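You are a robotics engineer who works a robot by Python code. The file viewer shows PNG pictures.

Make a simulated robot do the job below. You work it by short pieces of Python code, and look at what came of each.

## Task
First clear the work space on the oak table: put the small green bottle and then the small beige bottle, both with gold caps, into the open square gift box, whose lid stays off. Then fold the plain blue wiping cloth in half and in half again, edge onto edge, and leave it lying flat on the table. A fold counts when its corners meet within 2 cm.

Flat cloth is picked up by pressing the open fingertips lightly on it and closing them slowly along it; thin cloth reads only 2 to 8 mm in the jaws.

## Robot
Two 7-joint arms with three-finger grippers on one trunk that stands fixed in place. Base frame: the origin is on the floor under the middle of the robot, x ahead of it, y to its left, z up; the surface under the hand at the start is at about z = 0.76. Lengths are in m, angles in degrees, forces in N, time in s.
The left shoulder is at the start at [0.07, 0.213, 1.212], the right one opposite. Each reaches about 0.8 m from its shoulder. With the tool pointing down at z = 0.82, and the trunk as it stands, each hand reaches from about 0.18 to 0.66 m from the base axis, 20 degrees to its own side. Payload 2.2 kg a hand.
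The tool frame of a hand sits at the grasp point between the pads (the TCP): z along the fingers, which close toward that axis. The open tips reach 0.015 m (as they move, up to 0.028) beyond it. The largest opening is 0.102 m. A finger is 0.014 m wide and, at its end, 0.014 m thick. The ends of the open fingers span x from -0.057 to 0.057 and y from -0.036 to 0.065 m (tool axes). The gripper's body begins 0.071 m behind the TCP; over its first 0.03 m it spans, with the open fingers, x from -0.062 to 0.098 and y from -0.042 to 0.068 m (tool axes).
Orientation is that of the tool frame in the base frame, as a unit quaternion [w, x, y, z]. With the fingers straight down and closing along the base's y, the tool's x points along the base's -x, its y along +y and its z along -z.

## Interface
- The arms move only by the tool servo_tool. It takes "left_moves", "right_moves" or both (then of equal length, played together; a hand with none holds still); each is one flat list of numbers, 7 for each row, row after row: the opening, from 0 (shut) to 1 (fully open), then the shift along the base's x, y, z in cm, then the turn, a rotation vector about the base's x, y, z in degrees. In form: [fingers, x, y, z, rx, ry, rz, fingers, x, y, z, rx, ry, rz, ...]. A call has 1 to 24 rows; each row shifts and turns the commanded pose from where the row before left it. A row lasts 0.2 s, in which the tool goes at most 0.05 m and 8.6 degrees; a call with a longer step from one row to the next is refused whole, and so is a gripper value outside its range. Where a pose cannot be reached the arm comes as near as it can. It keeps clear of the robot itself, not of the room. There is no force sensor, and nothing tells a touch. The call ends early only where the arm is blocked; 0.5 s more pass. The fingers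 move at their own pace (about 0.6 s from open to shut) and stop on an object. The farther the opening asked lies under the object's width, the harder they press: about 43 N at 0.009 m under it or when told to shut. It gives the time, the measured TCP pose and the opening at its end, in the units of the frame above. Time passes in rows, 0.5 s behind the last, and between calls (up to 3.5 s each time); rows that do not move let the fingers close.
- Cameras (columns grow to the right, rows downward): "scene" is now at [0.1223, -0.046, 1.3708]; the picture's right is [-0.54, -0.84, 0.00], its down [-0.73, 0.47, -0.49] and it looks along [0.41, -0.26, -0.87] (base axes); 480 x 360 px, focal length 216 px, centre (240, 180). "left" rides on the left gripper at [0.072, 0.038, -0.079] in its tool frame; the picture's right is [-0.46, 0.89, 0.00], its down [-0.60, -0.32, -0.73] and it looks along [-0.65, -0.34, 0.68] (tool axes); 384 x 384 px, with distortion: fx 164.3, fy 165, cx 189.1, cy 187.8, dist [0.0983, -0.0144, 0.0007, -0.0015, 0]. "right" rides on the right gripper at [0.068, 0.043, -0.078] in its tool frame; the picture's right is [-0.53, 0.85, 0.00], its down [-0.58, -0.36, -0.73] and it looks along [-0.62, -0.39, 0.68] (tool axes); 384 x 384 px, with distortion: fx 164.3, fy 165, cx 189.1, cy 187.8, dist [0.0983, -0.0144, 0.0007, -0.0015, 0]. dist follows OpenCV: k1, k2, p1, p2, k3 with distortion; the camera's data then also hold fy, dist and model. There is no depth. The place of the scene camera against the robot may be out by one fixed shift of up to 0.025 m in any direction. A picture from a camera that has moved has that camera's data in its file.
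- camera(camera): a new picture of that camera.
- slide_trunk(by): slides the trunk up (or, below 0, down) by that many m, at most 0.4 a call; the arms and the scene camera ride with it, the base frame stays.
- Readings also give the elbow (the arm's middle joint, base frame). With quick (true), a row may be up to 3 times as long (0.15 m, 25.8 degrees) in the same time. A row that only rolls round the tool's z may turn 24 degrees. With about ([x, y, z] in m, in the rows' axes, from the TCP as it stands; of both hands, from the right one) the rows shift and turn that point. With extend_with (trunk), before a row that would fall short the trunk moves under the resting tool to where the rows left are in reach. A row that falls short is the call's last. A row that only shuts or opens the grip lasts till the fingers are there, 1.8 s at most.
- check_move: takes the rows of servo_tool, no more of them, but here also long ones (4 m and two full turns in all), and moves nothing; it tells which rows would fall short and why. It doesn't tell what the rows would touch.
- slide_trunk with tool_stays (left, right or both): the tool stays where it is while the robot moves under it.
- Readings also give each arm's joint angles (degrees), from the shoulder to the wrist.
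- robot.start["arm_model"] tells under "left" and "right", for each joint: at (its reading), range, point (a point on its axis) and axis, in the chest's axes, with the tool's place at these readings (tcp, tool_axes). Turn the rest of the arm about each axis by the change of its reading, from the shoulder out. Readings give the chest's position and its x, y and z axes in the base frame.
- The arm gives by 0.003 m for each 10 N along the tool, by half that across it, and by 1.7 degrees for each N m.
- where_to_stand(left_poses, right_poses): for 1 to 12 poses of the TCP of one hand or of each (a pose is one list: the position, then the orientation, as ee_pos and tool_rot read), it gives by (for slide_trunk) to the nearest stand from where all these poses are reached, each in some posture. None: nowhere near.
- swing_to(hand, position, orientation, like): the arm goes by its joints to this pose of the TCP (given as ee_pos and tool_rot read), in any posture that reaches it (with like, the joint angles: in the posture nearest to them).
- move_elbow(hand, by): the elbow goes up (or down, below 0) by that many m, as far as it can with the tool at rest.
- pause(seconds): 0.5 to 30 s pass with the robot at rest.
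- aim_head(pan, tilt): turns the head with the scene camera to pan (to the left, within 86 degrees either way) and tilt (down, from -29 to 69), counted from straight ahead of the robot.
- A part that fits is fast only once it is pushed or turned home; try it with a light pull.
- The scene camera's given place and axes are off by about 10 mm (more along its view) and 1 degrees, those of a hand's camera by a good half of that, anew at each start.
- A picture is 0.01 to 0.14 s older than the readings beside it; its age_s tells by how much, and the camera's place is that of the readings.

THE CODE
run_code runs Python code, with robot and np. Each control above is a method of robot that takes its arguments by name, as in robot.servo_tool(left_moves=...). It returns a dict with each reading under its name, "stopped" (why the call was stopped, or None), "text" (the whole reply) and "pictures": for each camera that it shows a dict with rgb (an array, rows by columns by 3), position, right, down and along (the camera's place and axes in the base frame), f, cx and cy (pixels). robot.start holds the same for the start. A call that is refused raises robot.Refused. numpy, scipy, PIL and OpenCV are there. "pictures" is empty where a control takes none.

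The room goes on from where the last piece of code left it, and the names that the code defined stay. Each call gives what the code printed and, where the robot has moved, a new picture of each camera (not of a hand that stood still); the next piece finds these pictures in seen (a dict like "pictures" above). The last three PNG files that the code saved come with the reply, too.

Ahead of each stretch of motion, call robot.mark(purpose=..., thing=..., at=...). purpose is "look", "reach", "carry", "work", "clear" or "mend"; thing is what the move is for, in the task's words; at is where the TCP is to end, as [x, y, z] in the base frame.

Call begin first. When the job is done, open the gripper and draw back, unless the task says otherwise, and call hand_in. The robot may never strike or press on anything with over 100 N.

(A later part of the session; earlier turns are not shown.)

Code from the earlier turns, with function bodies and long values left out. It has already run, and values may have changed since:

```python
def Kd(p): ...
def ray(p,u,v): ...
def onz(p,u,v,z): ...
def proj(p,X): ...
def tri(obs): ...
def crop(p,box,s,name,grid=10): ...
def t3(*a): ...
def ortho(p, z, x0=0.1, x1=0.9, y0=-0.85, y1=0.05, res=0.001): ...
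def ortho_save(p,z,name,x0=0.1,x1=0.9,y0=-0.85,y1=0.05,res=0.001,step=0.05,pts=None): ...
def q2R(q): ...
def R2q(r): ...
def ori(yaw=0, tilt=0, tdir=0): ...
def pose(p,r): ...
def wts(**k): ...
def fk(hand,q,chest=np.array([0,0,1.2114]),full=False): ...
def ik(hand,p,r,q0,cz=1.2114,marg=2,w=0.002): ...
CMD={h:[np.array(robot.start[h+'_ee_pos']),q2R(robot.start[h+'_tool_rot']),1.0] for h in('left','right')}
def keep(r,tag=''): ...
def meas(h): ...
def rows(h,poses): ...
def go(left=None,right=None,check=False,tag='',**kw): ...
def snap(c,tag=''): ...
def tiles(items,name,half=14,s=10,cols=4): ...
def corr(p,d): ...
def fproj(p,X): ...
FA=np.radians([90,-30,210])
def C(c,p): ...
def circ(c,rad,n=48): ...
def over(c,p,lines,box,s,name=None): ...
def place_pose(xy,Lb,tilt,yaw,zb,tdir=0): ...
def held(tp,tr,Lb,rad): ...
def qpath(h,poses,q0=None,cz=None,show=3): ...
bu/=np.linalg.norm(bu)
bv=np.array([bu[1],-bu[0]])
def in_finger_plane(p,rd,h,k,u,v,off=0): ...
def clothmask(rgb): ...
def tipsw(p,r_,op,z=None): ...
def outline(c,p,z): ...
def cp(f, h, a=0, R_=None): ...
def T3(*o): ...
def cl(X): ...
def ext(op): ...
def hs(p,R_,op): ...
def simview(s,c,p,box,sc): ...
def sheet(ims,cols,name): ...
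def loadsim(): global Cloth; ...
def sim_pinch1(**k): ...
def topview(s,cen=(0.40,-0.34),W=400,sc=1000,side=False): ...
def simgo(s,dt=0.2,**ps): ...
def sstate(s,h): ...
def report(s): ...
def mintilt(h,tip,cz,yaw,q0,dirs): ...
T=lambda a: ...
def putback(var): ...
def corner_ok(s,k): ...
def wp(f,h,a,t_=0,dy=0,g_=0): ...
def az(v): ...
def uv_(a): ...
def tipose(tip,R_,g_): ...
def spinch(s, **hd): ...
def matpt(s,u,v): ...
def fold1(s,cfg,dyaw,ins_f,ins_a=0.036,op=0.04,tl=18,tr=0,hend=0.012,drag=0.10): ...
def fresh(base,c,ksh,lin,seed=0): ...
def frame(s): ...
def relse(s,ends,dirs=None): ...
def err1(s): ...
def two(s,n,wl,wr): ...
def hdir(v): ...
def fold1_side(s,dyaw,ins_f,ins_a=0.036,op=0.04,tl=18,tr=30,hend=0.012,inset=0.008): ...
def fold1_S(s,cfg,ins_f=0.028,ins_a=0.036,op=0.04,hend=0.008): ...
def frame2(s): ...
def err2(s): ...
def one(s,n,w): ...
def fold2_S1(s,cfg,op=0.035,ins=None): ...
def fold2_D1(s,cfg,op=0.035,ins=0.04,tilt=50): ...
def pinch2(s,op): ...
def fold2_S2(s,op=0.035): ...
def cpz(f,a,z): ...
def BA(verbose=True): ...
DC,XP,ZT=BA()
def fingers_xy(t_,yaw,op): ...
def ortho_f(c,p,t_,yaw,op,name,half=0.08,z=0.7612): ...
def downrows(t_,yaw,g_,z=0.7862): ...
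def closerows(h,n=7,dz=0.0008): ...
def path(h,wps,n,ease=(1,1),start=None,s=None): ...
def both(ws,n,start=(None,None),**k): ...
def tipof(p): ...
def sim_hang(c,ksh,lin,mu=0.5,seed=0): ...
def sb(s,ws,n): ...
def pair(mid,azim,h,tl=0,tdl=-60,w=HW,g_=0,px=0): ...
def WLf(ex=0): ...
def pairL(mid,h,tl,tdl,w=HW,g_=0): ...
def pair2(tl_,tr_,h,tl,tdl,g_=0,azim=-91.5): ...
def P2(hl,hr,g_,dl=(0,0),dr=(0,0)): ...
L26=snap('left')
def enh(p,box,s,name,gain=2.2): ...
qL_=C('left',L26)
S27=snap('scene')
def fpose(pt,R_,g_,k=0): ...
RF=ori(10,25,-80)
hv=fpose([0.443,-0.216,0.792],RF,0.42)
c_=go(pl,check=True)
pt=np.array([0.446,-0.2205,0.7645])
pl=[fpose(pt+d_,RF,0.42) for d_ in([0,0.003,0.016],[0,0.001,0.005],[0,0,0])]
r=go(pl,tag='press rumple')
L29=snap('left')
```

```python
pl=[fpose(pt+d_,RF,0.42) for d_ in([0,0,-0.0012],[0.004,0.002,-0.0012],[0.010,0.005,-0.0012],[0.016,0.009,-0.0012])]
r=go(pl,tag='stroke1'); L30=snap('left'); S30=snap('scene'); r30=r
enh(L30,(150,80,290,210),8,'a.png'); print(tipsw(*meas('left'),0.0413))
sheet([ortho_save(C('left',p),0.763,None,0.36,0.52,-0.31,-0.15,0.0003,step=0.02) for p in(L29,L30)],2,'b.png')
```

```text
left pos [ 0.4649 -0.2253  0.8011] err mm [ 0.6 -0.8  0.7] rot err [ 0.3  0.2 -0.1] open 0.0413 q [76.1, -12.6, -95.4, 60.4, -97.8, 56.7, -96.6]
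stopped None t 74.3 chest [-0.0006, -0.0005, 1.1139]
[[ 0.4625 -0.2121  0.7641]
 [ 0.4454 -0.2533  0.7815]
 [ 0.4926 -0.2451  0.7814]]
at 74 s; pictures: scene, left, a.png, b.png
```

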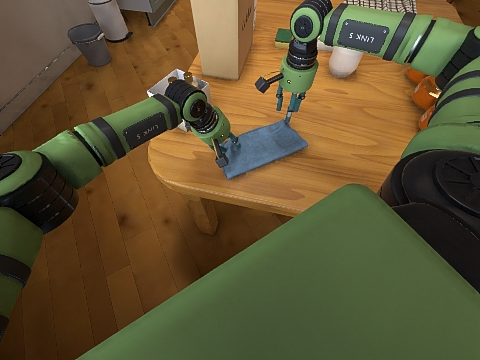

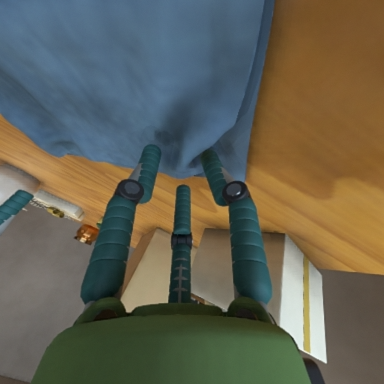

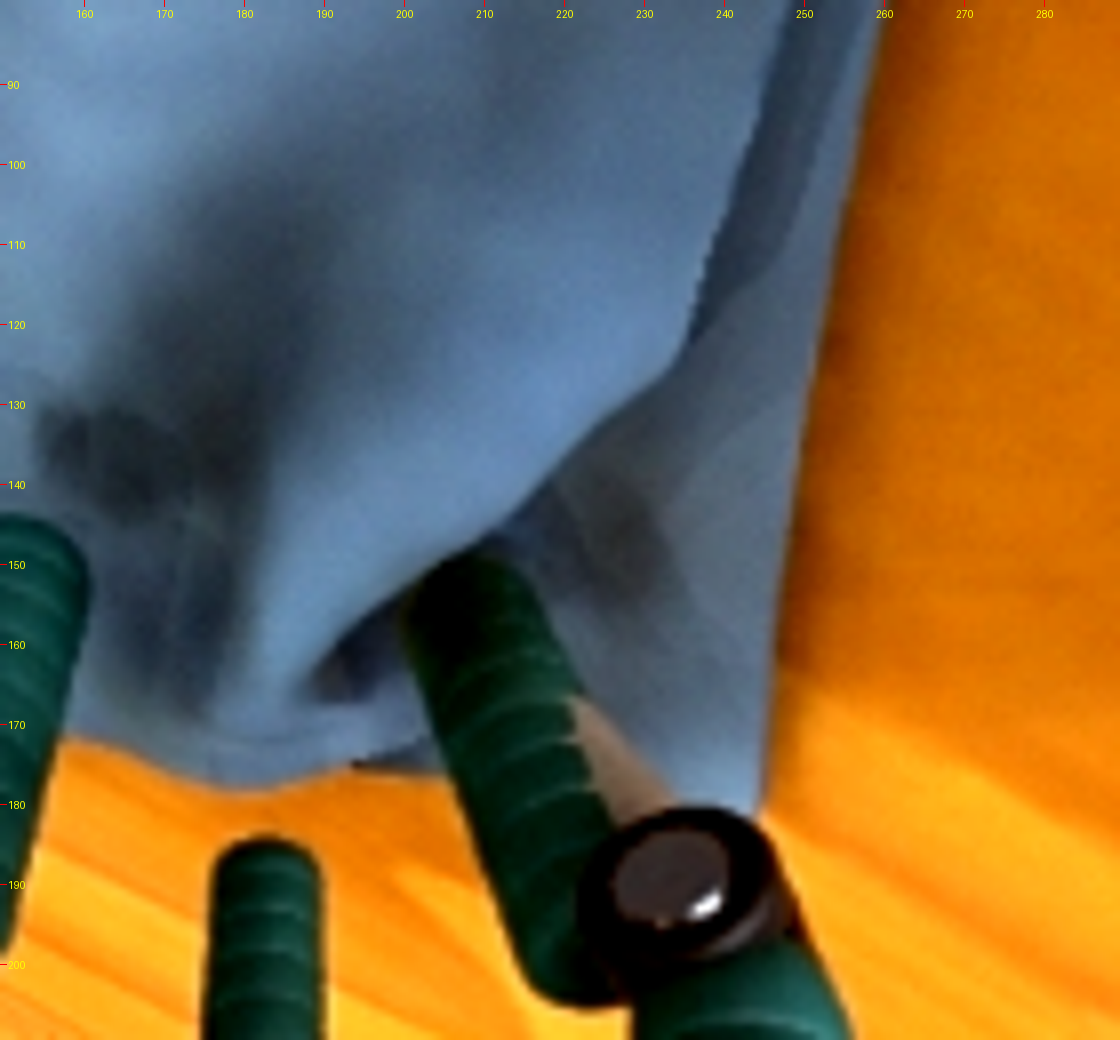

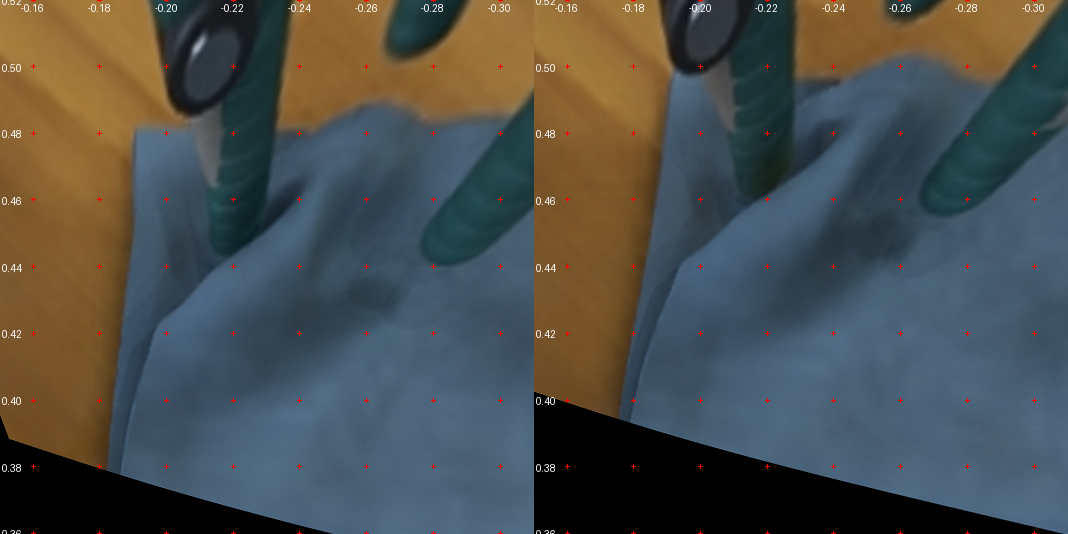

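```python
RP=ori(-67,40,83); pin=np.array([0.394,-0.257,0.7625])
wq=[fpose(pin+[0.008,-0.045,0.055],ori(-67,30,83),0.15,2),fpose(pin+[0,-0.004,0.016],RP,0.08,2)]
pr=path('right',wq,7,ease=(1,0))+[fpose(pin+[0,-0.001,0.005],RP,0.08,2),fpose(pin,RP,0.08,2)]
def gripper_spheres(p,R_,op):
    out=[]
    rho=op/2+0.007
    for a in FA:
        e=np.array([np.cos(a),np.sin(a),0])
        for z in np.linspace(0.021,-0.015,5): out.append((e*rho+[0,0,z],0.008))
        kn=e*(rho+0.008)+[0,0,-0.02]; ba=e*0.036+[0,0,-0.066]
        for t_ in np.linspace(0,1,5): out.append((kn+(ba-kn)*t_,0.0115))
    for z in(-0.085,-0.11,-0.135):
        for a in np.linspace(0,2*np.pi,10,endpoint=False): out.append((np.array([0.036*np.cos(a),0.036*np.sin(a),z]),0.019))
    for z in(-0.17,-0.213): out.append((np.array([0,0,z]),0.048))
    out+=[(np.array([0.076,0.044,-0.084]),0.026),(np.array([0.058,0.033,-0.11]),0.012)]
    for z in(-0.105,-0.135): out.append((np.array([-0.044,0.049,z]),0.022))
    return np.array([p+R_.apply(c) for c,_ in out]),np.array([x for _,x in out])
def clear2(a,b_):
    A1,r1_=gripper_spheres(a[0],a[1],a[2]*0.102); B1,r2_=gripper_spheres(b_[0],b_[1],b_[2]*0.102)
    return (np.linalg.norm(A1[:,None]-B1[None],axis=2)-r1_[:,None]-r2_[None]).min()
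print([round(clear2(CMD['left'],p),3) for p in pr])
c_=go(right=pr,check=True); qpath('right',pr);
```

```text
[np.float64(0.067), np.float64(0.061), np.float64(0.054), np.float64(0.048), np.float64(0.043), np.float64(0.026), np.float64(0.024), np.float64(0.019), np.float64(0.016)]
right_moves 9 max step 4.07 6.67
every row is in reach
0 [ 0.433 -0.402  0.859] [ 78.  76. -83. 101. -92.  84. -88.] 0.0 0.0 elbow [ 0.17 -0.5   1.19]
3 [ 0.412 -0.338  0.855] [ 74.  81. -83. 107. -78.  72. -91.] 0.0 0.0 elbow [ 0.14 -0.51  1.19]
6 [ 0.393 -0.271  0.807] [  62.   81.  -87.  107.  -60.   51. -107.] 0.0 0.0 elbow [ 0.14 -0.51  1.18]
8 [ 0.393 -0.267  0.791] [  61.   79.  -88.  106.  -60.   48. -108.] 0.0 0.0 elbow [ 0.14 -0.5   1.17]
at 74 s; pictures: scene
```

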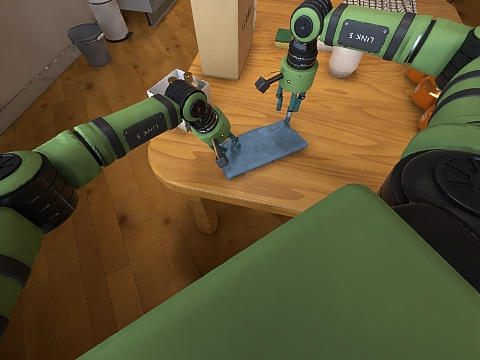

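```python
robot.mark(purpose='mend',thing='blue wiping cloth',at=list(pr[-1][0]))
r=go(right=pr,tag='pin'); R31=snap('right'); L31=snap('left'); S31=snap('scene'); r31=r
enh(L31,(100,20,290,210),6,'a.png',1.6); enh(R31,(170,0,384,220),5,'b.png',1.6); print(tipsw(*meas('right'),r['right_opening']))
```

```text
right pos [ 0.3923 -0.2695  0.7952] err mm [-0.5 -2.5  4.6] rot err [ 0.  -0.1  0. ] open 0.0057 q [59.0, 79.8, -85.5, 106.7, -60.1, 49.4, -107.7]
stopped None t 76.5 chest [-0.001, -0.0005, 1.1141]
[[ 0.4034 -0.2489  0.777 ]
 [ 0.3865 -0.2468  0.7769]
 [ 0.3936 -0.2591  0.7674]]
at 76 s; pictures: scene, right, a.png, b.png
```

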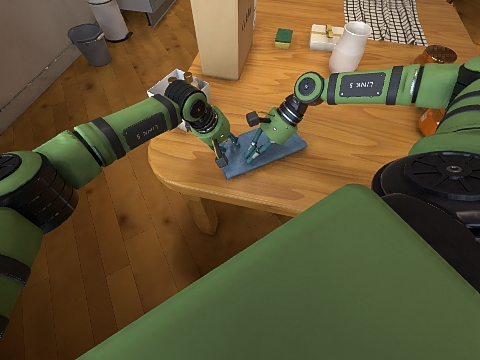

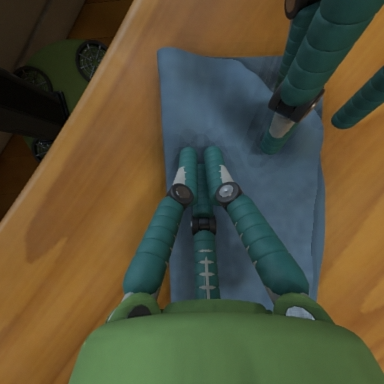

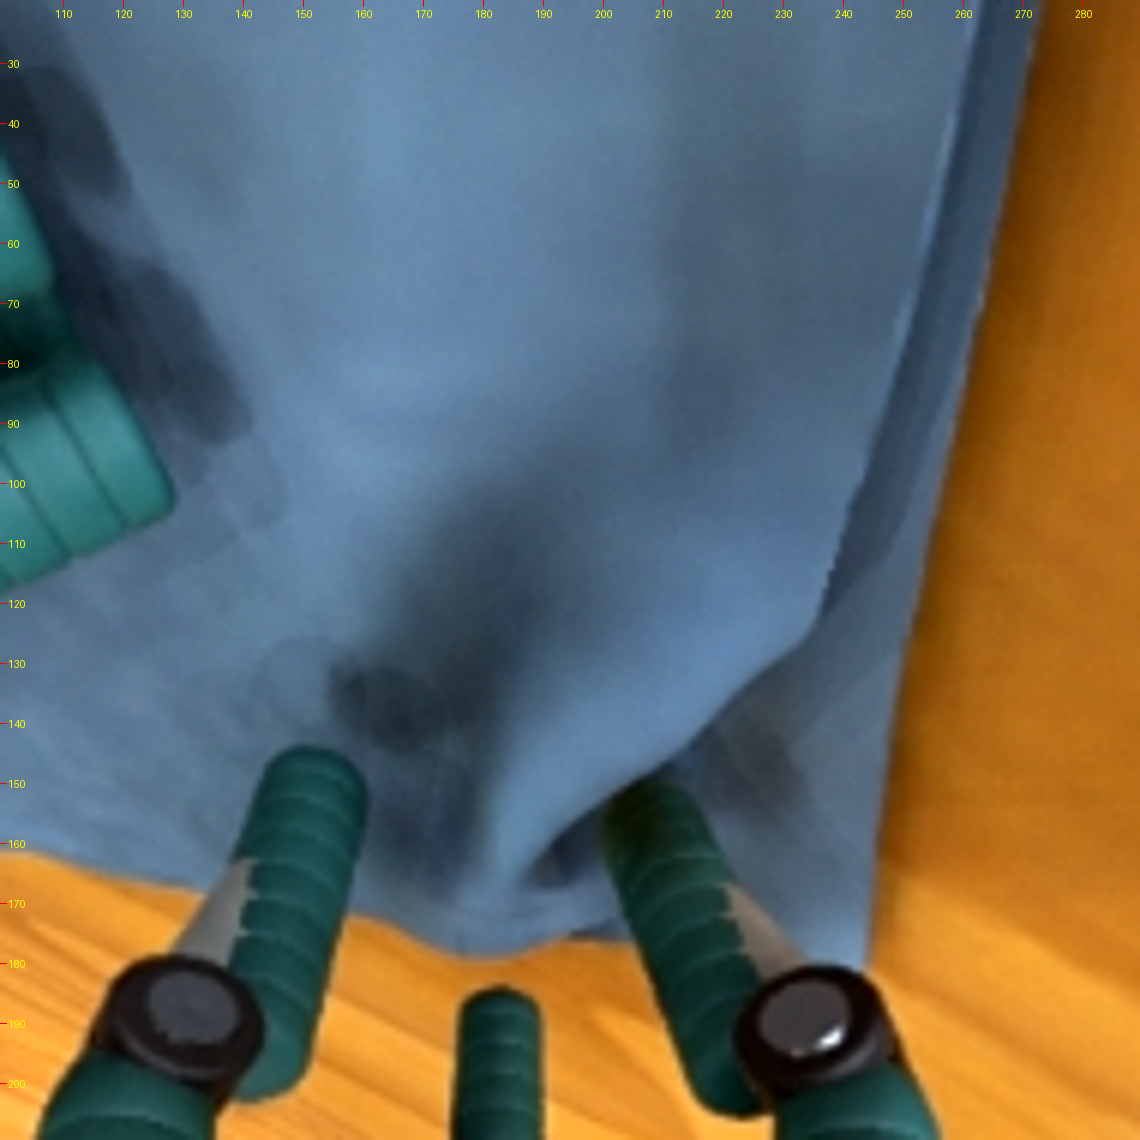

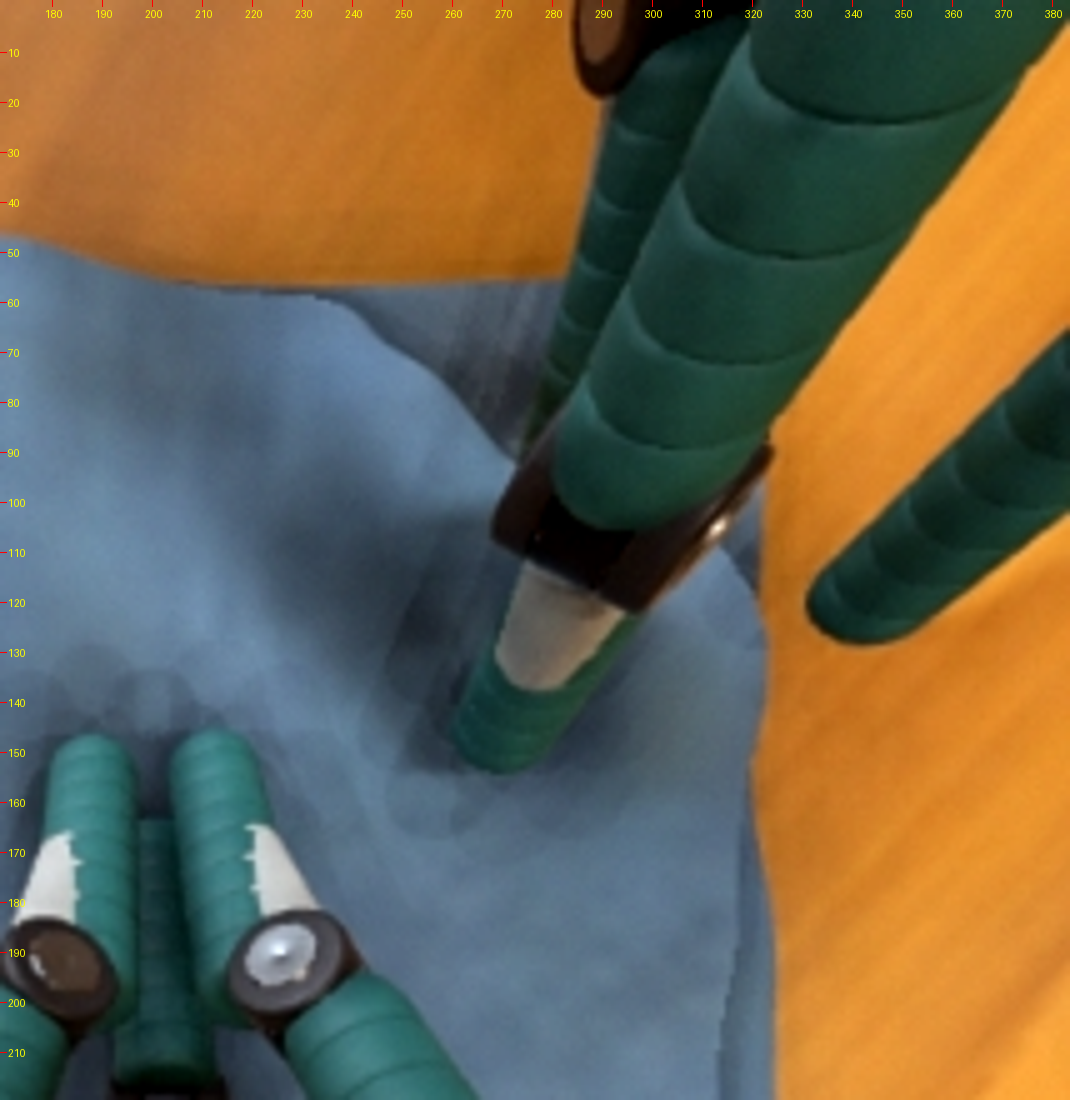

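```python
pl=[fpose(pt+d_,RF,0.42) for d_ in([0.019,0.010,-0.0007],[0.025,0.013,-0.0007],[0.031,0.016,-0.0007],[0.036,0.018,-0.0007])]
robot.mark(purpose='mend',thing='blue wiping cloth',at=list(pl[-1][0]))
r=go(pl,tag='stroke2'); L32=snap('left'); S32=snap('scene'); R32=snap('right'); r32=r
enh(L32,(100,20,290,210),6,'a.png',1.6); enh(R32,(170,0,384,220),5,'b.png',1.6); print(tipsw(*meas('left'),0.0413))
sheet([ortho_save(C(c,p),0.763,None,0.35,0.54,-0.33,-0.14,0.0004,step=0.02) for c,p in(('left',L31),('left',L32),('right',R31),('right',R32))],2,'c.png')
```

```text
left pos [ 0.4844 -0.2162  0.8008] err mm [ 0.1 -0.7 -0.1] rot err [0.3 0.4 0. ] open 0.0413 q [75.9, -12.3, -94.2, 56.4, -95.8, 57.2, -101.7]
stopped None t 77.7 chest [-0.0007, -0.0005, 1.1139]
[[ 0.4819 -0.203   0.7638]
 [ 0.4649 -0.2443  0.7813]
 [ 0.5121 -0.2359  0.781 ]]
at 78 s; pictures: scene, left, a.png, b.png, c.png
```

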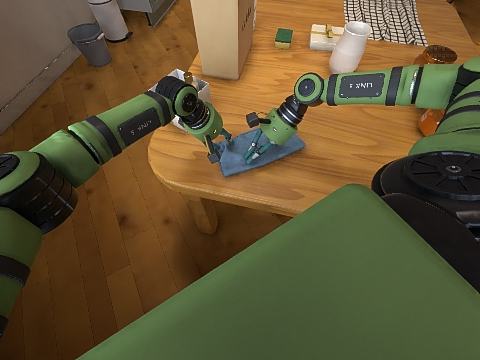

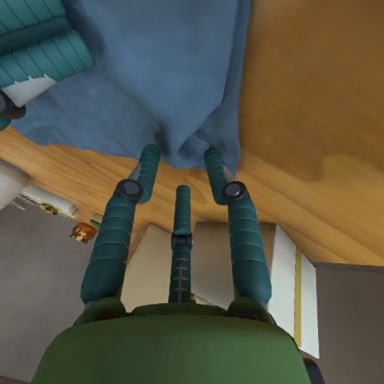

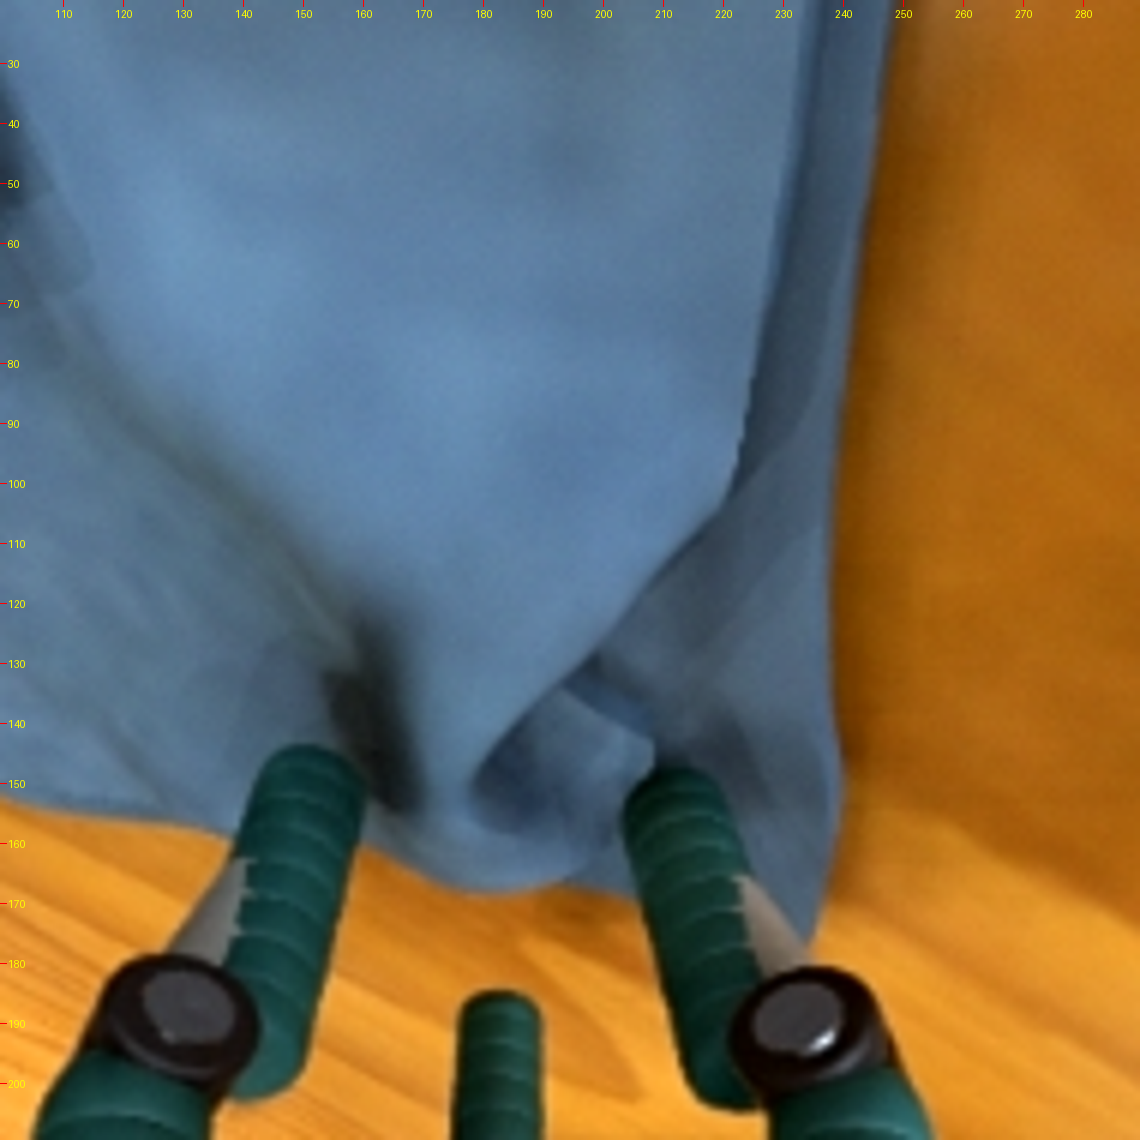

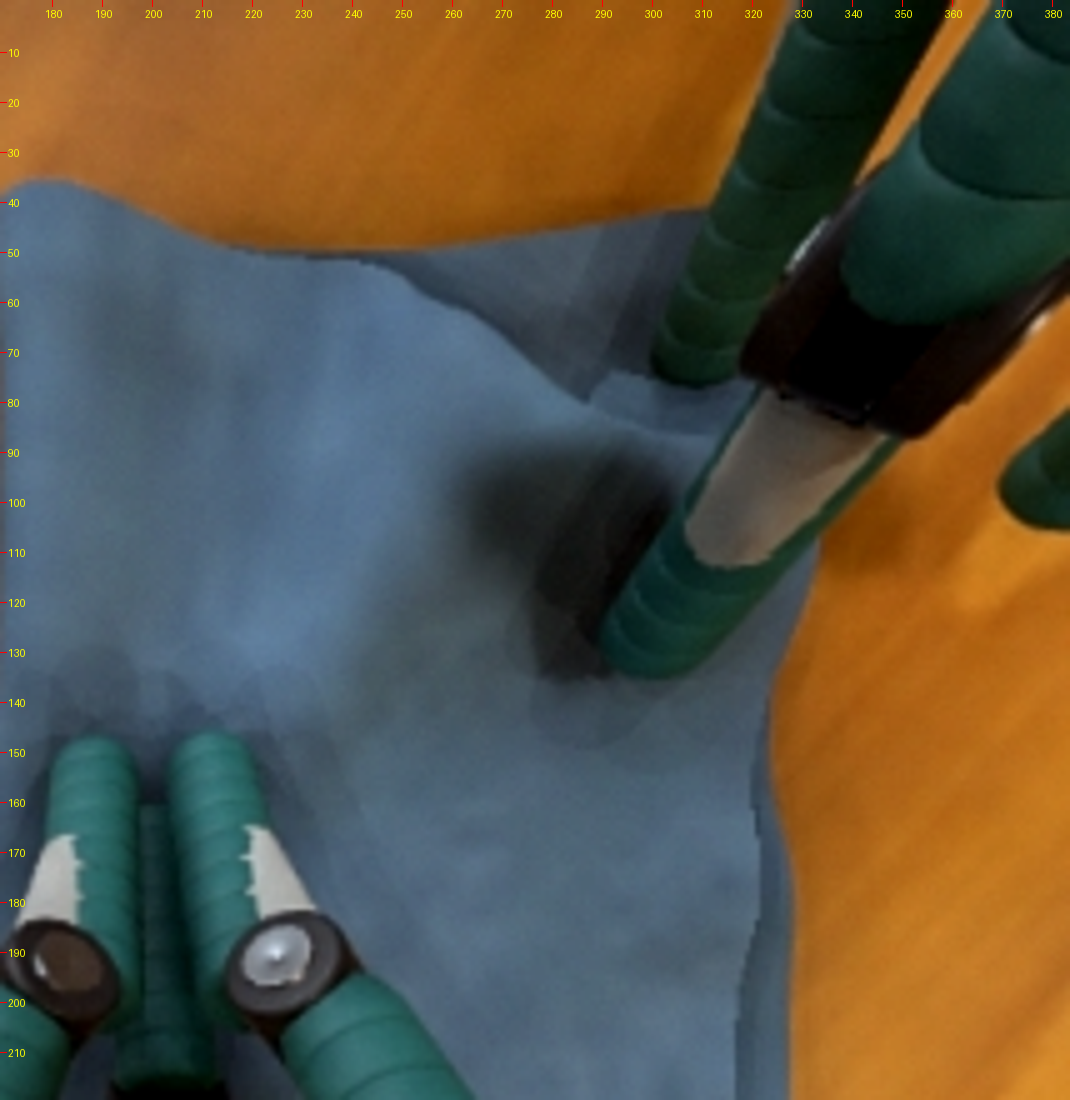

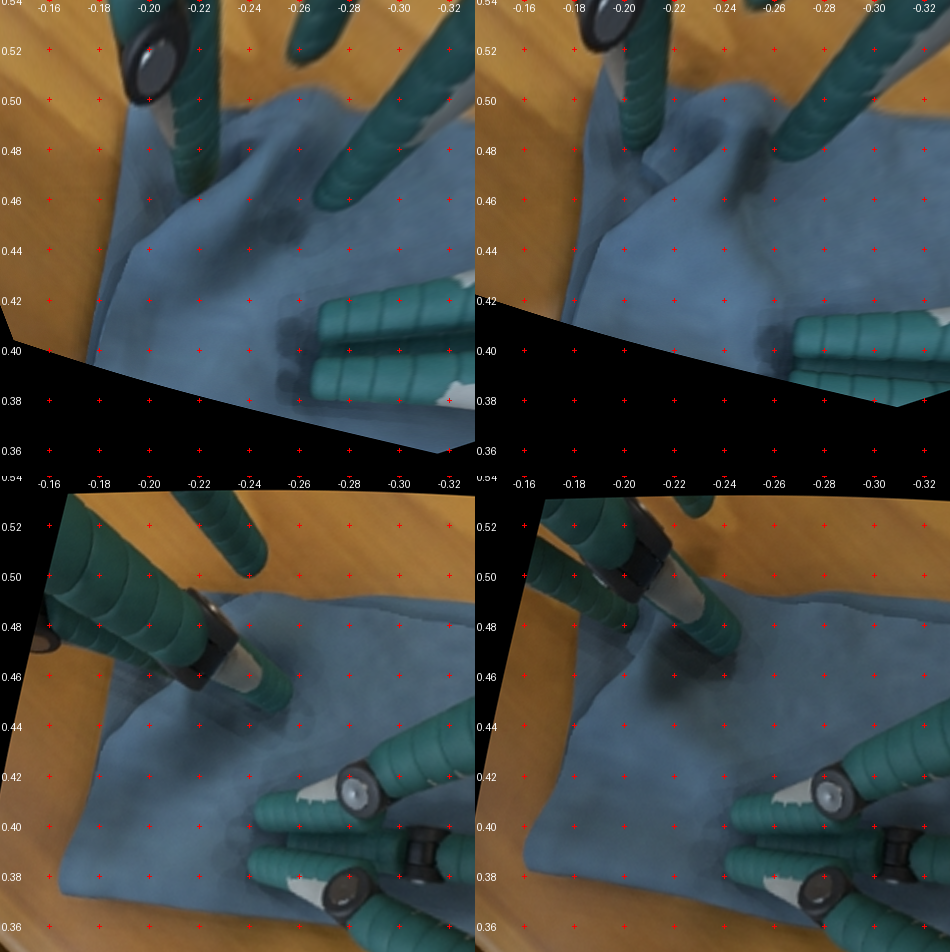

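```python
enh(L32,(160,95,250,185),12,'a.png',2.6); enh(R32,(235,30,345,140),10,'b.png',2.6)
for nm,o in (('kink',[('left',L32,222,101),('right',R32,243,52)]),('T',[('left',L32,208,143),('right',R32,291.5,73)])):
    print(nm,T3(*o))
print(C('left',L32)['position'],C('right',R32)['position'])
```

```text
kink (array([ 0.4354, -0.1853,  0.777 ]), [0.0026, 0.0026])
T (array([ 0.468 , -0.2025,  0.7707]), [0.0008, 0.0008])
[ 0.3968 -0.1549  0.8585] [ 0.3883 -0.2587  0.907 ]
at 78 s; pictures: a.png, b.png
```

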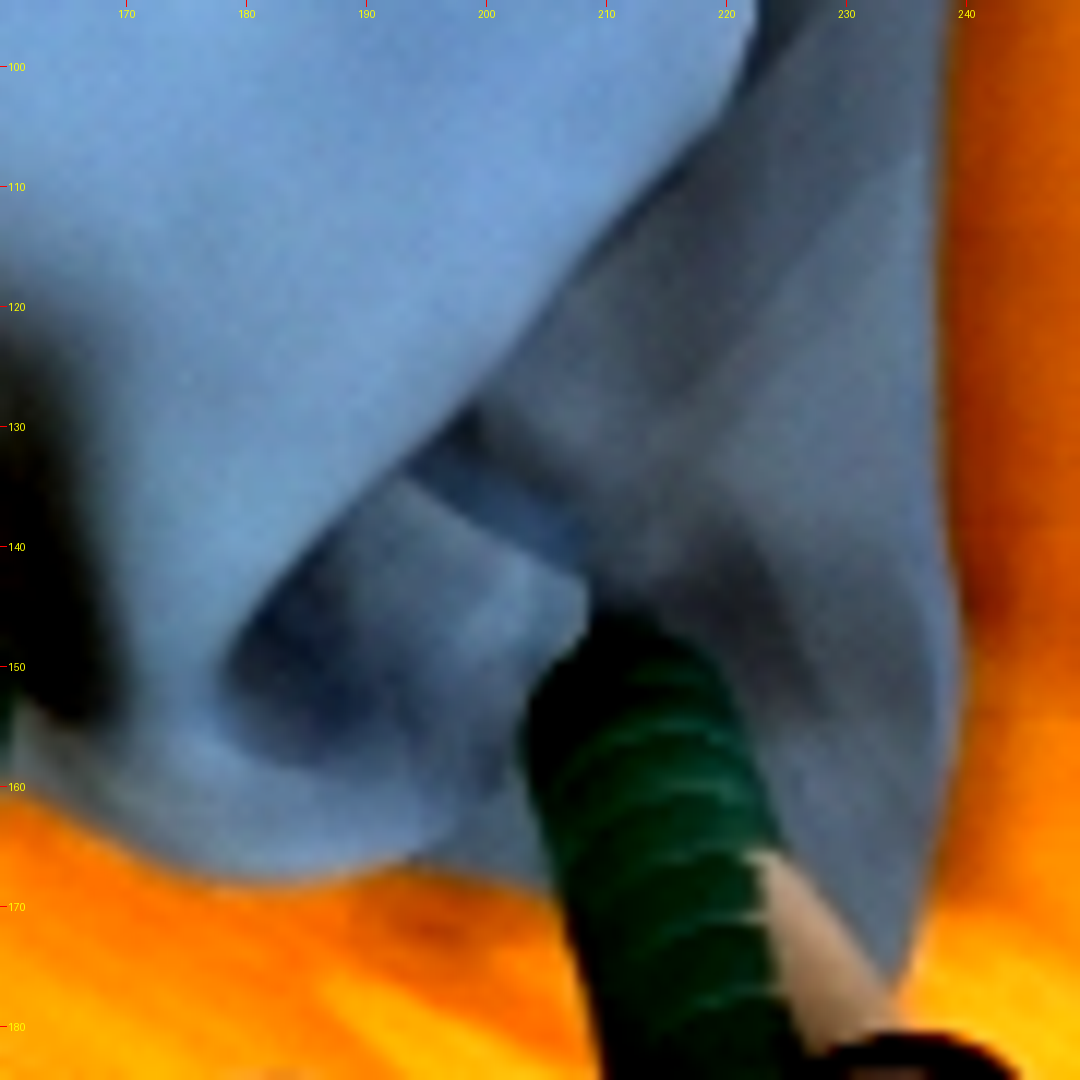

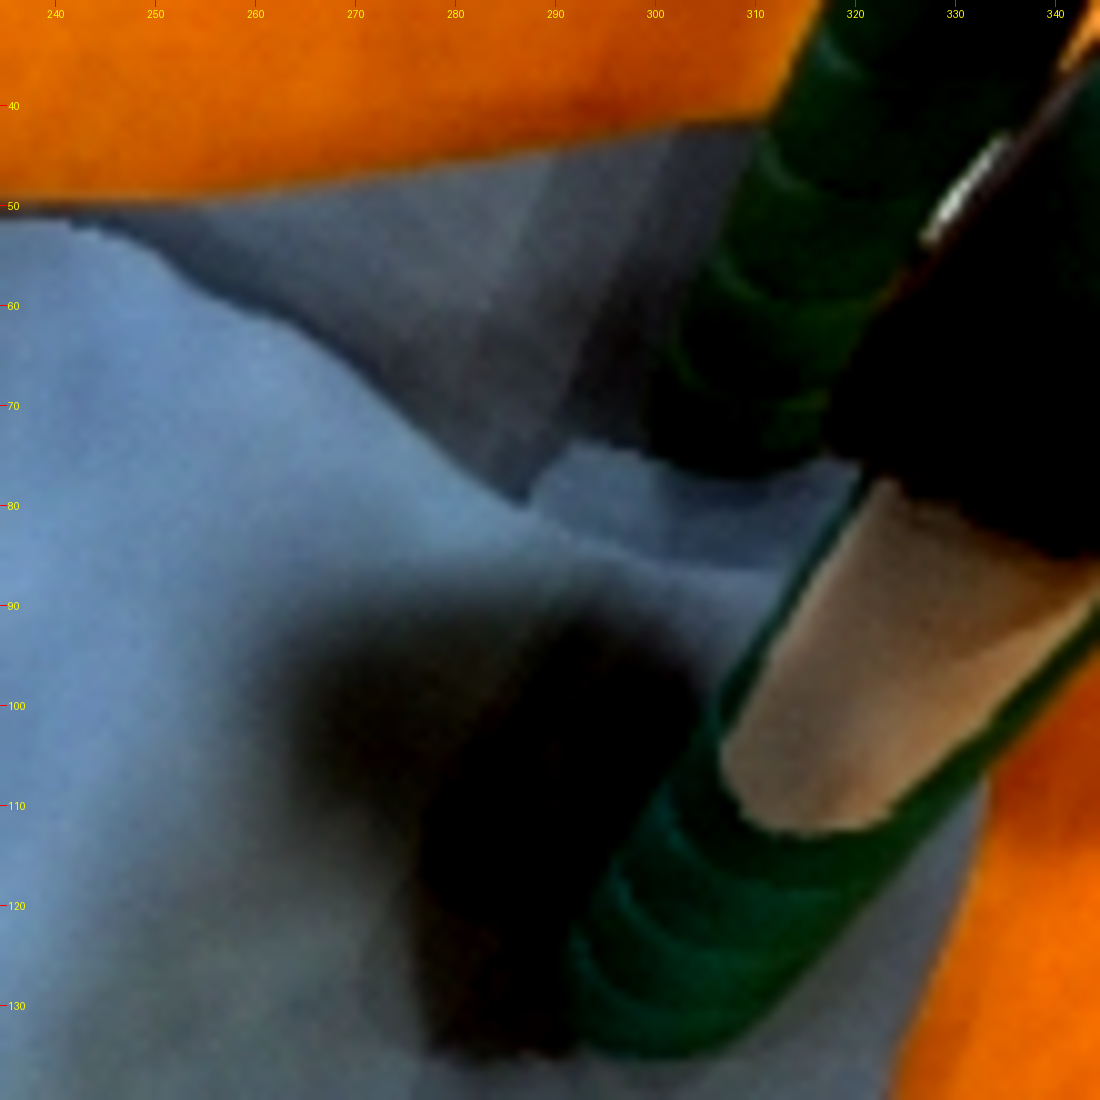

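```python
cur_t=pt+[0.036,0.018,-0.0007]
pl=[fpose(cur_t+d_,RF,0.42) for d_ in([-0.002,-0.001,0.005],[-0.005,-0.001,0.016],[-0.008,-0.003,0.024])]
robot.mark(purpose='mend',thing='blue wiping cloth',at=list(pl[-1][0]))
r=go(pl,tag='relift'); L33=snap('left'); S33=snap('scene'); R33=snap('right'); r33=r
enh(L33,(160,85,260,185),10,'a.png',2.2); enh(R33,(225,30,345,140),9,'b.png',2.2); print(tipsw(*meas('left'),0.0413))
```

```text
left pos [ 0.4766 -0.2175  0.8244] err mm [ 0.3  1.  -0.5] rot err [0.2 0.  0.1] open 0.0413 q [78.6, -11.3, -93.5, 61.0, -95.8, 59.0, -98.0]
stopped None t 78.8 chest [-0.0007, 0.0006, 1.1135]
[[ 0.4743 -0.2044  0.7874]
 [ 0.4573 -0.2456  0.8048]
 [ 0.5044 -0.2372  0.8048]]
at 79 s; pictures: scene, left, a.png, b.png
```

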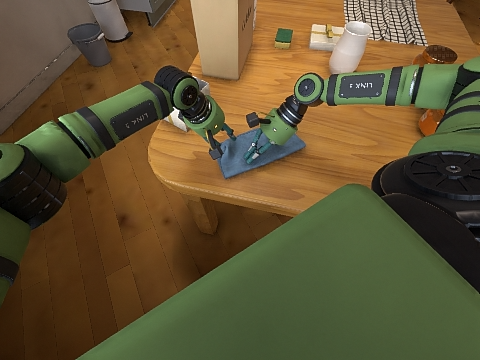

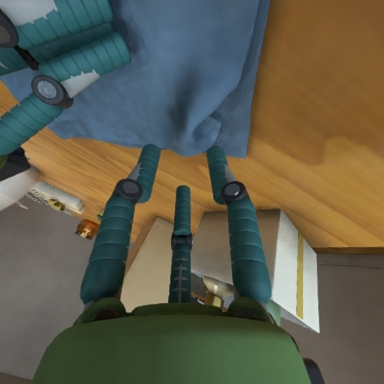

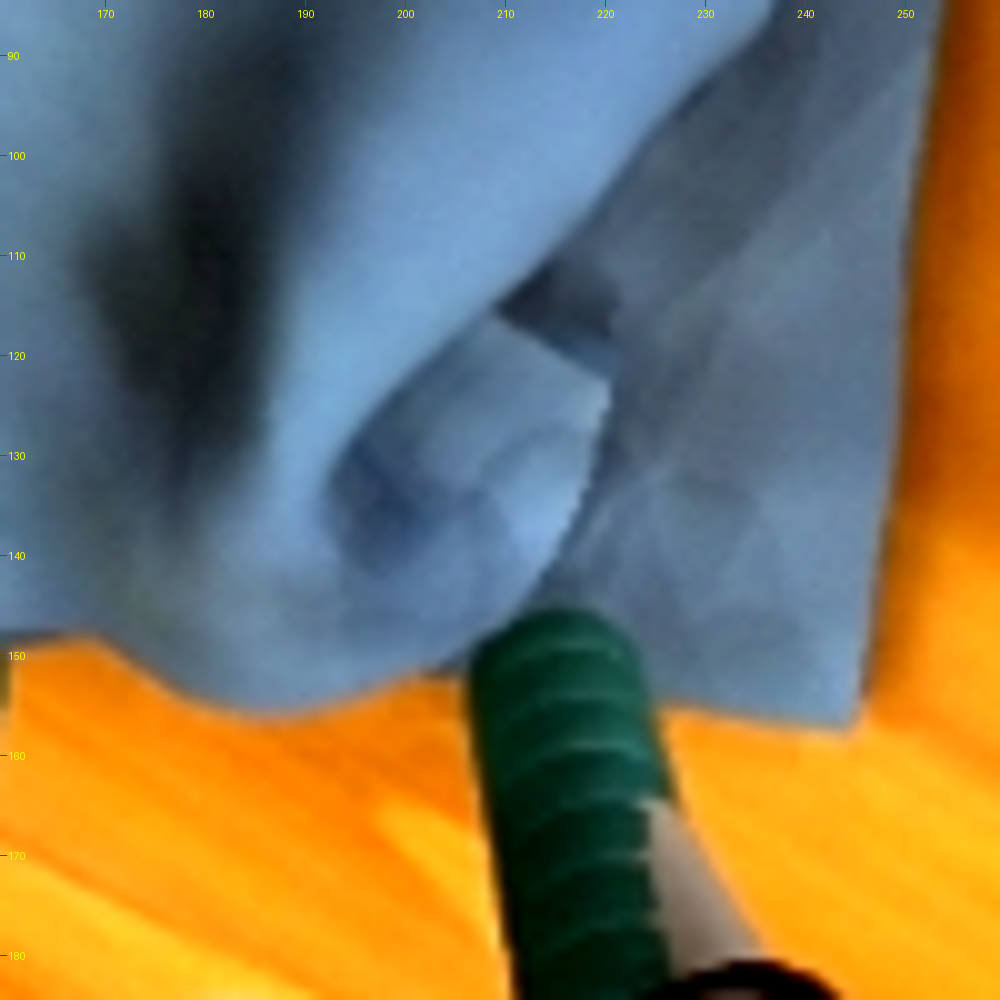

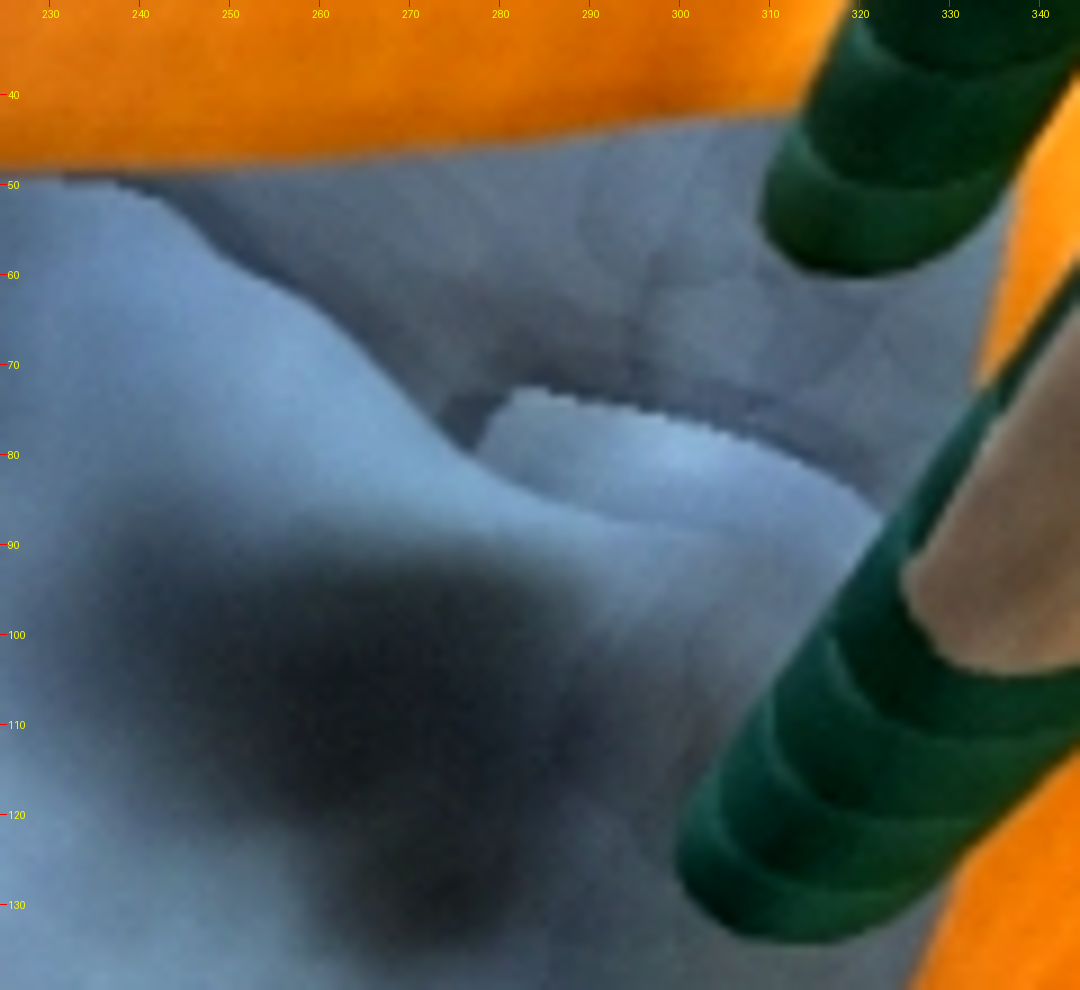

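```python
def curve_tri(c1,p1,pts1,c2,p2,pts2):
    pts2=np.array(pts2,float); d2=np.concatenate([np.linspace(pts2[i],pts2[i+1],25) for i in range(len(pts2)-1)]); q1,q2=C(c1,p1),C(c2,p2); out=[]
    for uv in pts1:
        c_=[tri([(q1,*uv),(q2,*q)]) for q in d2]; k=np.argmin([x[1][0] for x in c_]); out.append(c_[k][0]); print(uv,d2[k].round(1),c_[k])
    return np.array(out)
print('tip',T3(('left',L33,220.5,122.5),('right',R33,282,72)))
E_=curve_tri('left',L33,[(219,130),(216,138),(211,145),(201,151)],'right',R33,[(282,72),(295,75),(307,78.5),(318,83),(323,87)])
E2_=curve_tri('left',L33,[(236,88),(226,97),(218,107),(209,115),(197,126)],'right',R33,[(236,49),(243,52),(249,58),(260,64),(275,79),(288,86),(303,88)])
print('D',onz(C('left',L33),245,157.5,0.7625),onz(C('left',L33),245,157.5,0.765))
print('side',[onz(C('left',L33),u,v,0.76) for u,v in((253.5,90),(249,125))],[onz(C('right',R33),u,v,0.762) for u,v in((240,48),(310,41.5),(334,65))])
```

```text
tip (array([ 0.4609, -0.2009,  0.7709]), [0.0004, 0.0004])
(219, 130) [293.4  74.6] (array([ 0.4686, -0.2039,  0.7697]), [0.0, 0.0])
(216, 138) [305.   77.9] (array([ 0.476 , -0.2079,  0.7701]), [0.0, 0.0])
(211, 145) [316.2  82.2] (array([ 0.4816, -0.213 ,  0.7723]), [0.0, 0.0])
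(201, 151) [322.8  86.8] (array([ 0.4801, -0.2194,  0.781 ]), [0.0005, 0.0005])
(236, 88) [249.9  58.5] (array([ 0.4396, -0.1874,  0.7697]), [0.0, 0.0])
(226, 97) [255.9  61.8] (array([ 0.4415, -0.1927,  0.7746]), [0.0, 0.0])
(218, 107) [264.4  68.4] (array([ 0.4464, -0.1986,  0.776 ]), [0.0, 0.0])
(209, 115) [271.9  75.9] (array([ 0.4499, -0.2052,  0.7784]), [0.0, 0.0])
(197, 126) [283.1  83.4] (array([ 0.4536, -0.2136,  0.7845]), [0.0, 0.0])
D [ 0.5057 -0.1873  0.7625] [ 0.5033 -0.1866  0.765 ]
side [array([ 0.4473, -0.1791,  0.76  ]), array([ 0.4729, -0.1828,  0.76  ])] [array([ 0.4357, -0.1751,  0.762 ]), array([ 0.485 , -0.1817,  0.762 ]), array([ 0.5009, -0.2006,  0.762 ])]
at 79 s; pictures: none, as the robot has not moved
```

```python
crn=np.array([XP[k] for k in('bx0t','bx1t','bx2t','bx3t')]); bc=crn.mean(0)[:2]
def clearbox(a):
    X,rr=gripper_spheres(a[0],a[1],a[2]*0.102); d=np.stack([np.abs((X[:,:2]-bc)@bu)-0.066,np.abs((X[:,:2]-bc)@bv)-0.066,X[:,2]-0.856],1)
    d1=np.linalg.norm(np.maximum(d,0),axis=1)-rr
    d2=[np.linalg.norm(np.c_[X[:,:2]-c,np.maximum(X[:,2]-zt,0)],axis=1)-0.024-rr for c,zt in(((0.643,-0.169),0.90),((0.67,-0.222),0.885))]
    return min(d1.min(),d2[0].min(),d2[1].min())
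pt2=np.array([0.469,-0.2185,0.7655])
pl=[fpose(pt2+d_,RF,0.42) for d_ in([0.002,0.007,0.015],[0,0.002,0.005],[0,0,0],[0.0005,0,0],[0.005,0.003,0],[0.012,0.007,0],[0.019,0.011,0])]
print([round(clearbox(p),3) for p in pl+[fpose(pt2+[0.042,0.02,0],RF,0.42)]],[round(clear2(p,CMD['right']),3) for p in pl])
robot.mark(purpose='mend',thing='blue wiping cloth',at=list(pl[-1][0]))
r=go(pl,tag='stroke3'); L34=snap('left'); S34=snap('scene'); R34=snap('right'); r34=r
enh(L34,(150,85,270,195),9,'a.png',2.2); enh(R34,(225,20,355,140),8,'b.png',2.2); print(tipsw(*meas('left'),0.0413))
```

```text
[np.float64(0.077), np.float64(0.074), np.float64(0.073), np.float64(0.072), np.float64(0.068), np.float64(0.063), np.float64(0.058), np.float64(0.037)] [np.float64(0.018), np.float64(0.015), np.float64(0.016), np.float64(0.016), np.float64(0.021), np.float64(0.029), np.float64(0.037)]
left pos [ 0.489  -0.2225  0.8033] err mm [-1.3 -2.   0.7] rot err [ 0.2  0.1 -0. ] open 0.0413 q [75.9, -14.2, -93.6, 52.6, -94.8, 57.6, -104.0]
stopped None t 80.8 chest [-0.0009, 0.0006, 1.1135]
[[ 0.4866 -0.2094  0.7663]
 [ 0.4696 -0.2506  0.7837]
 [ 0.5168 -0.2423  0.7836]]
at 81 s; pictures: scene, left, a.png, b.png
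```

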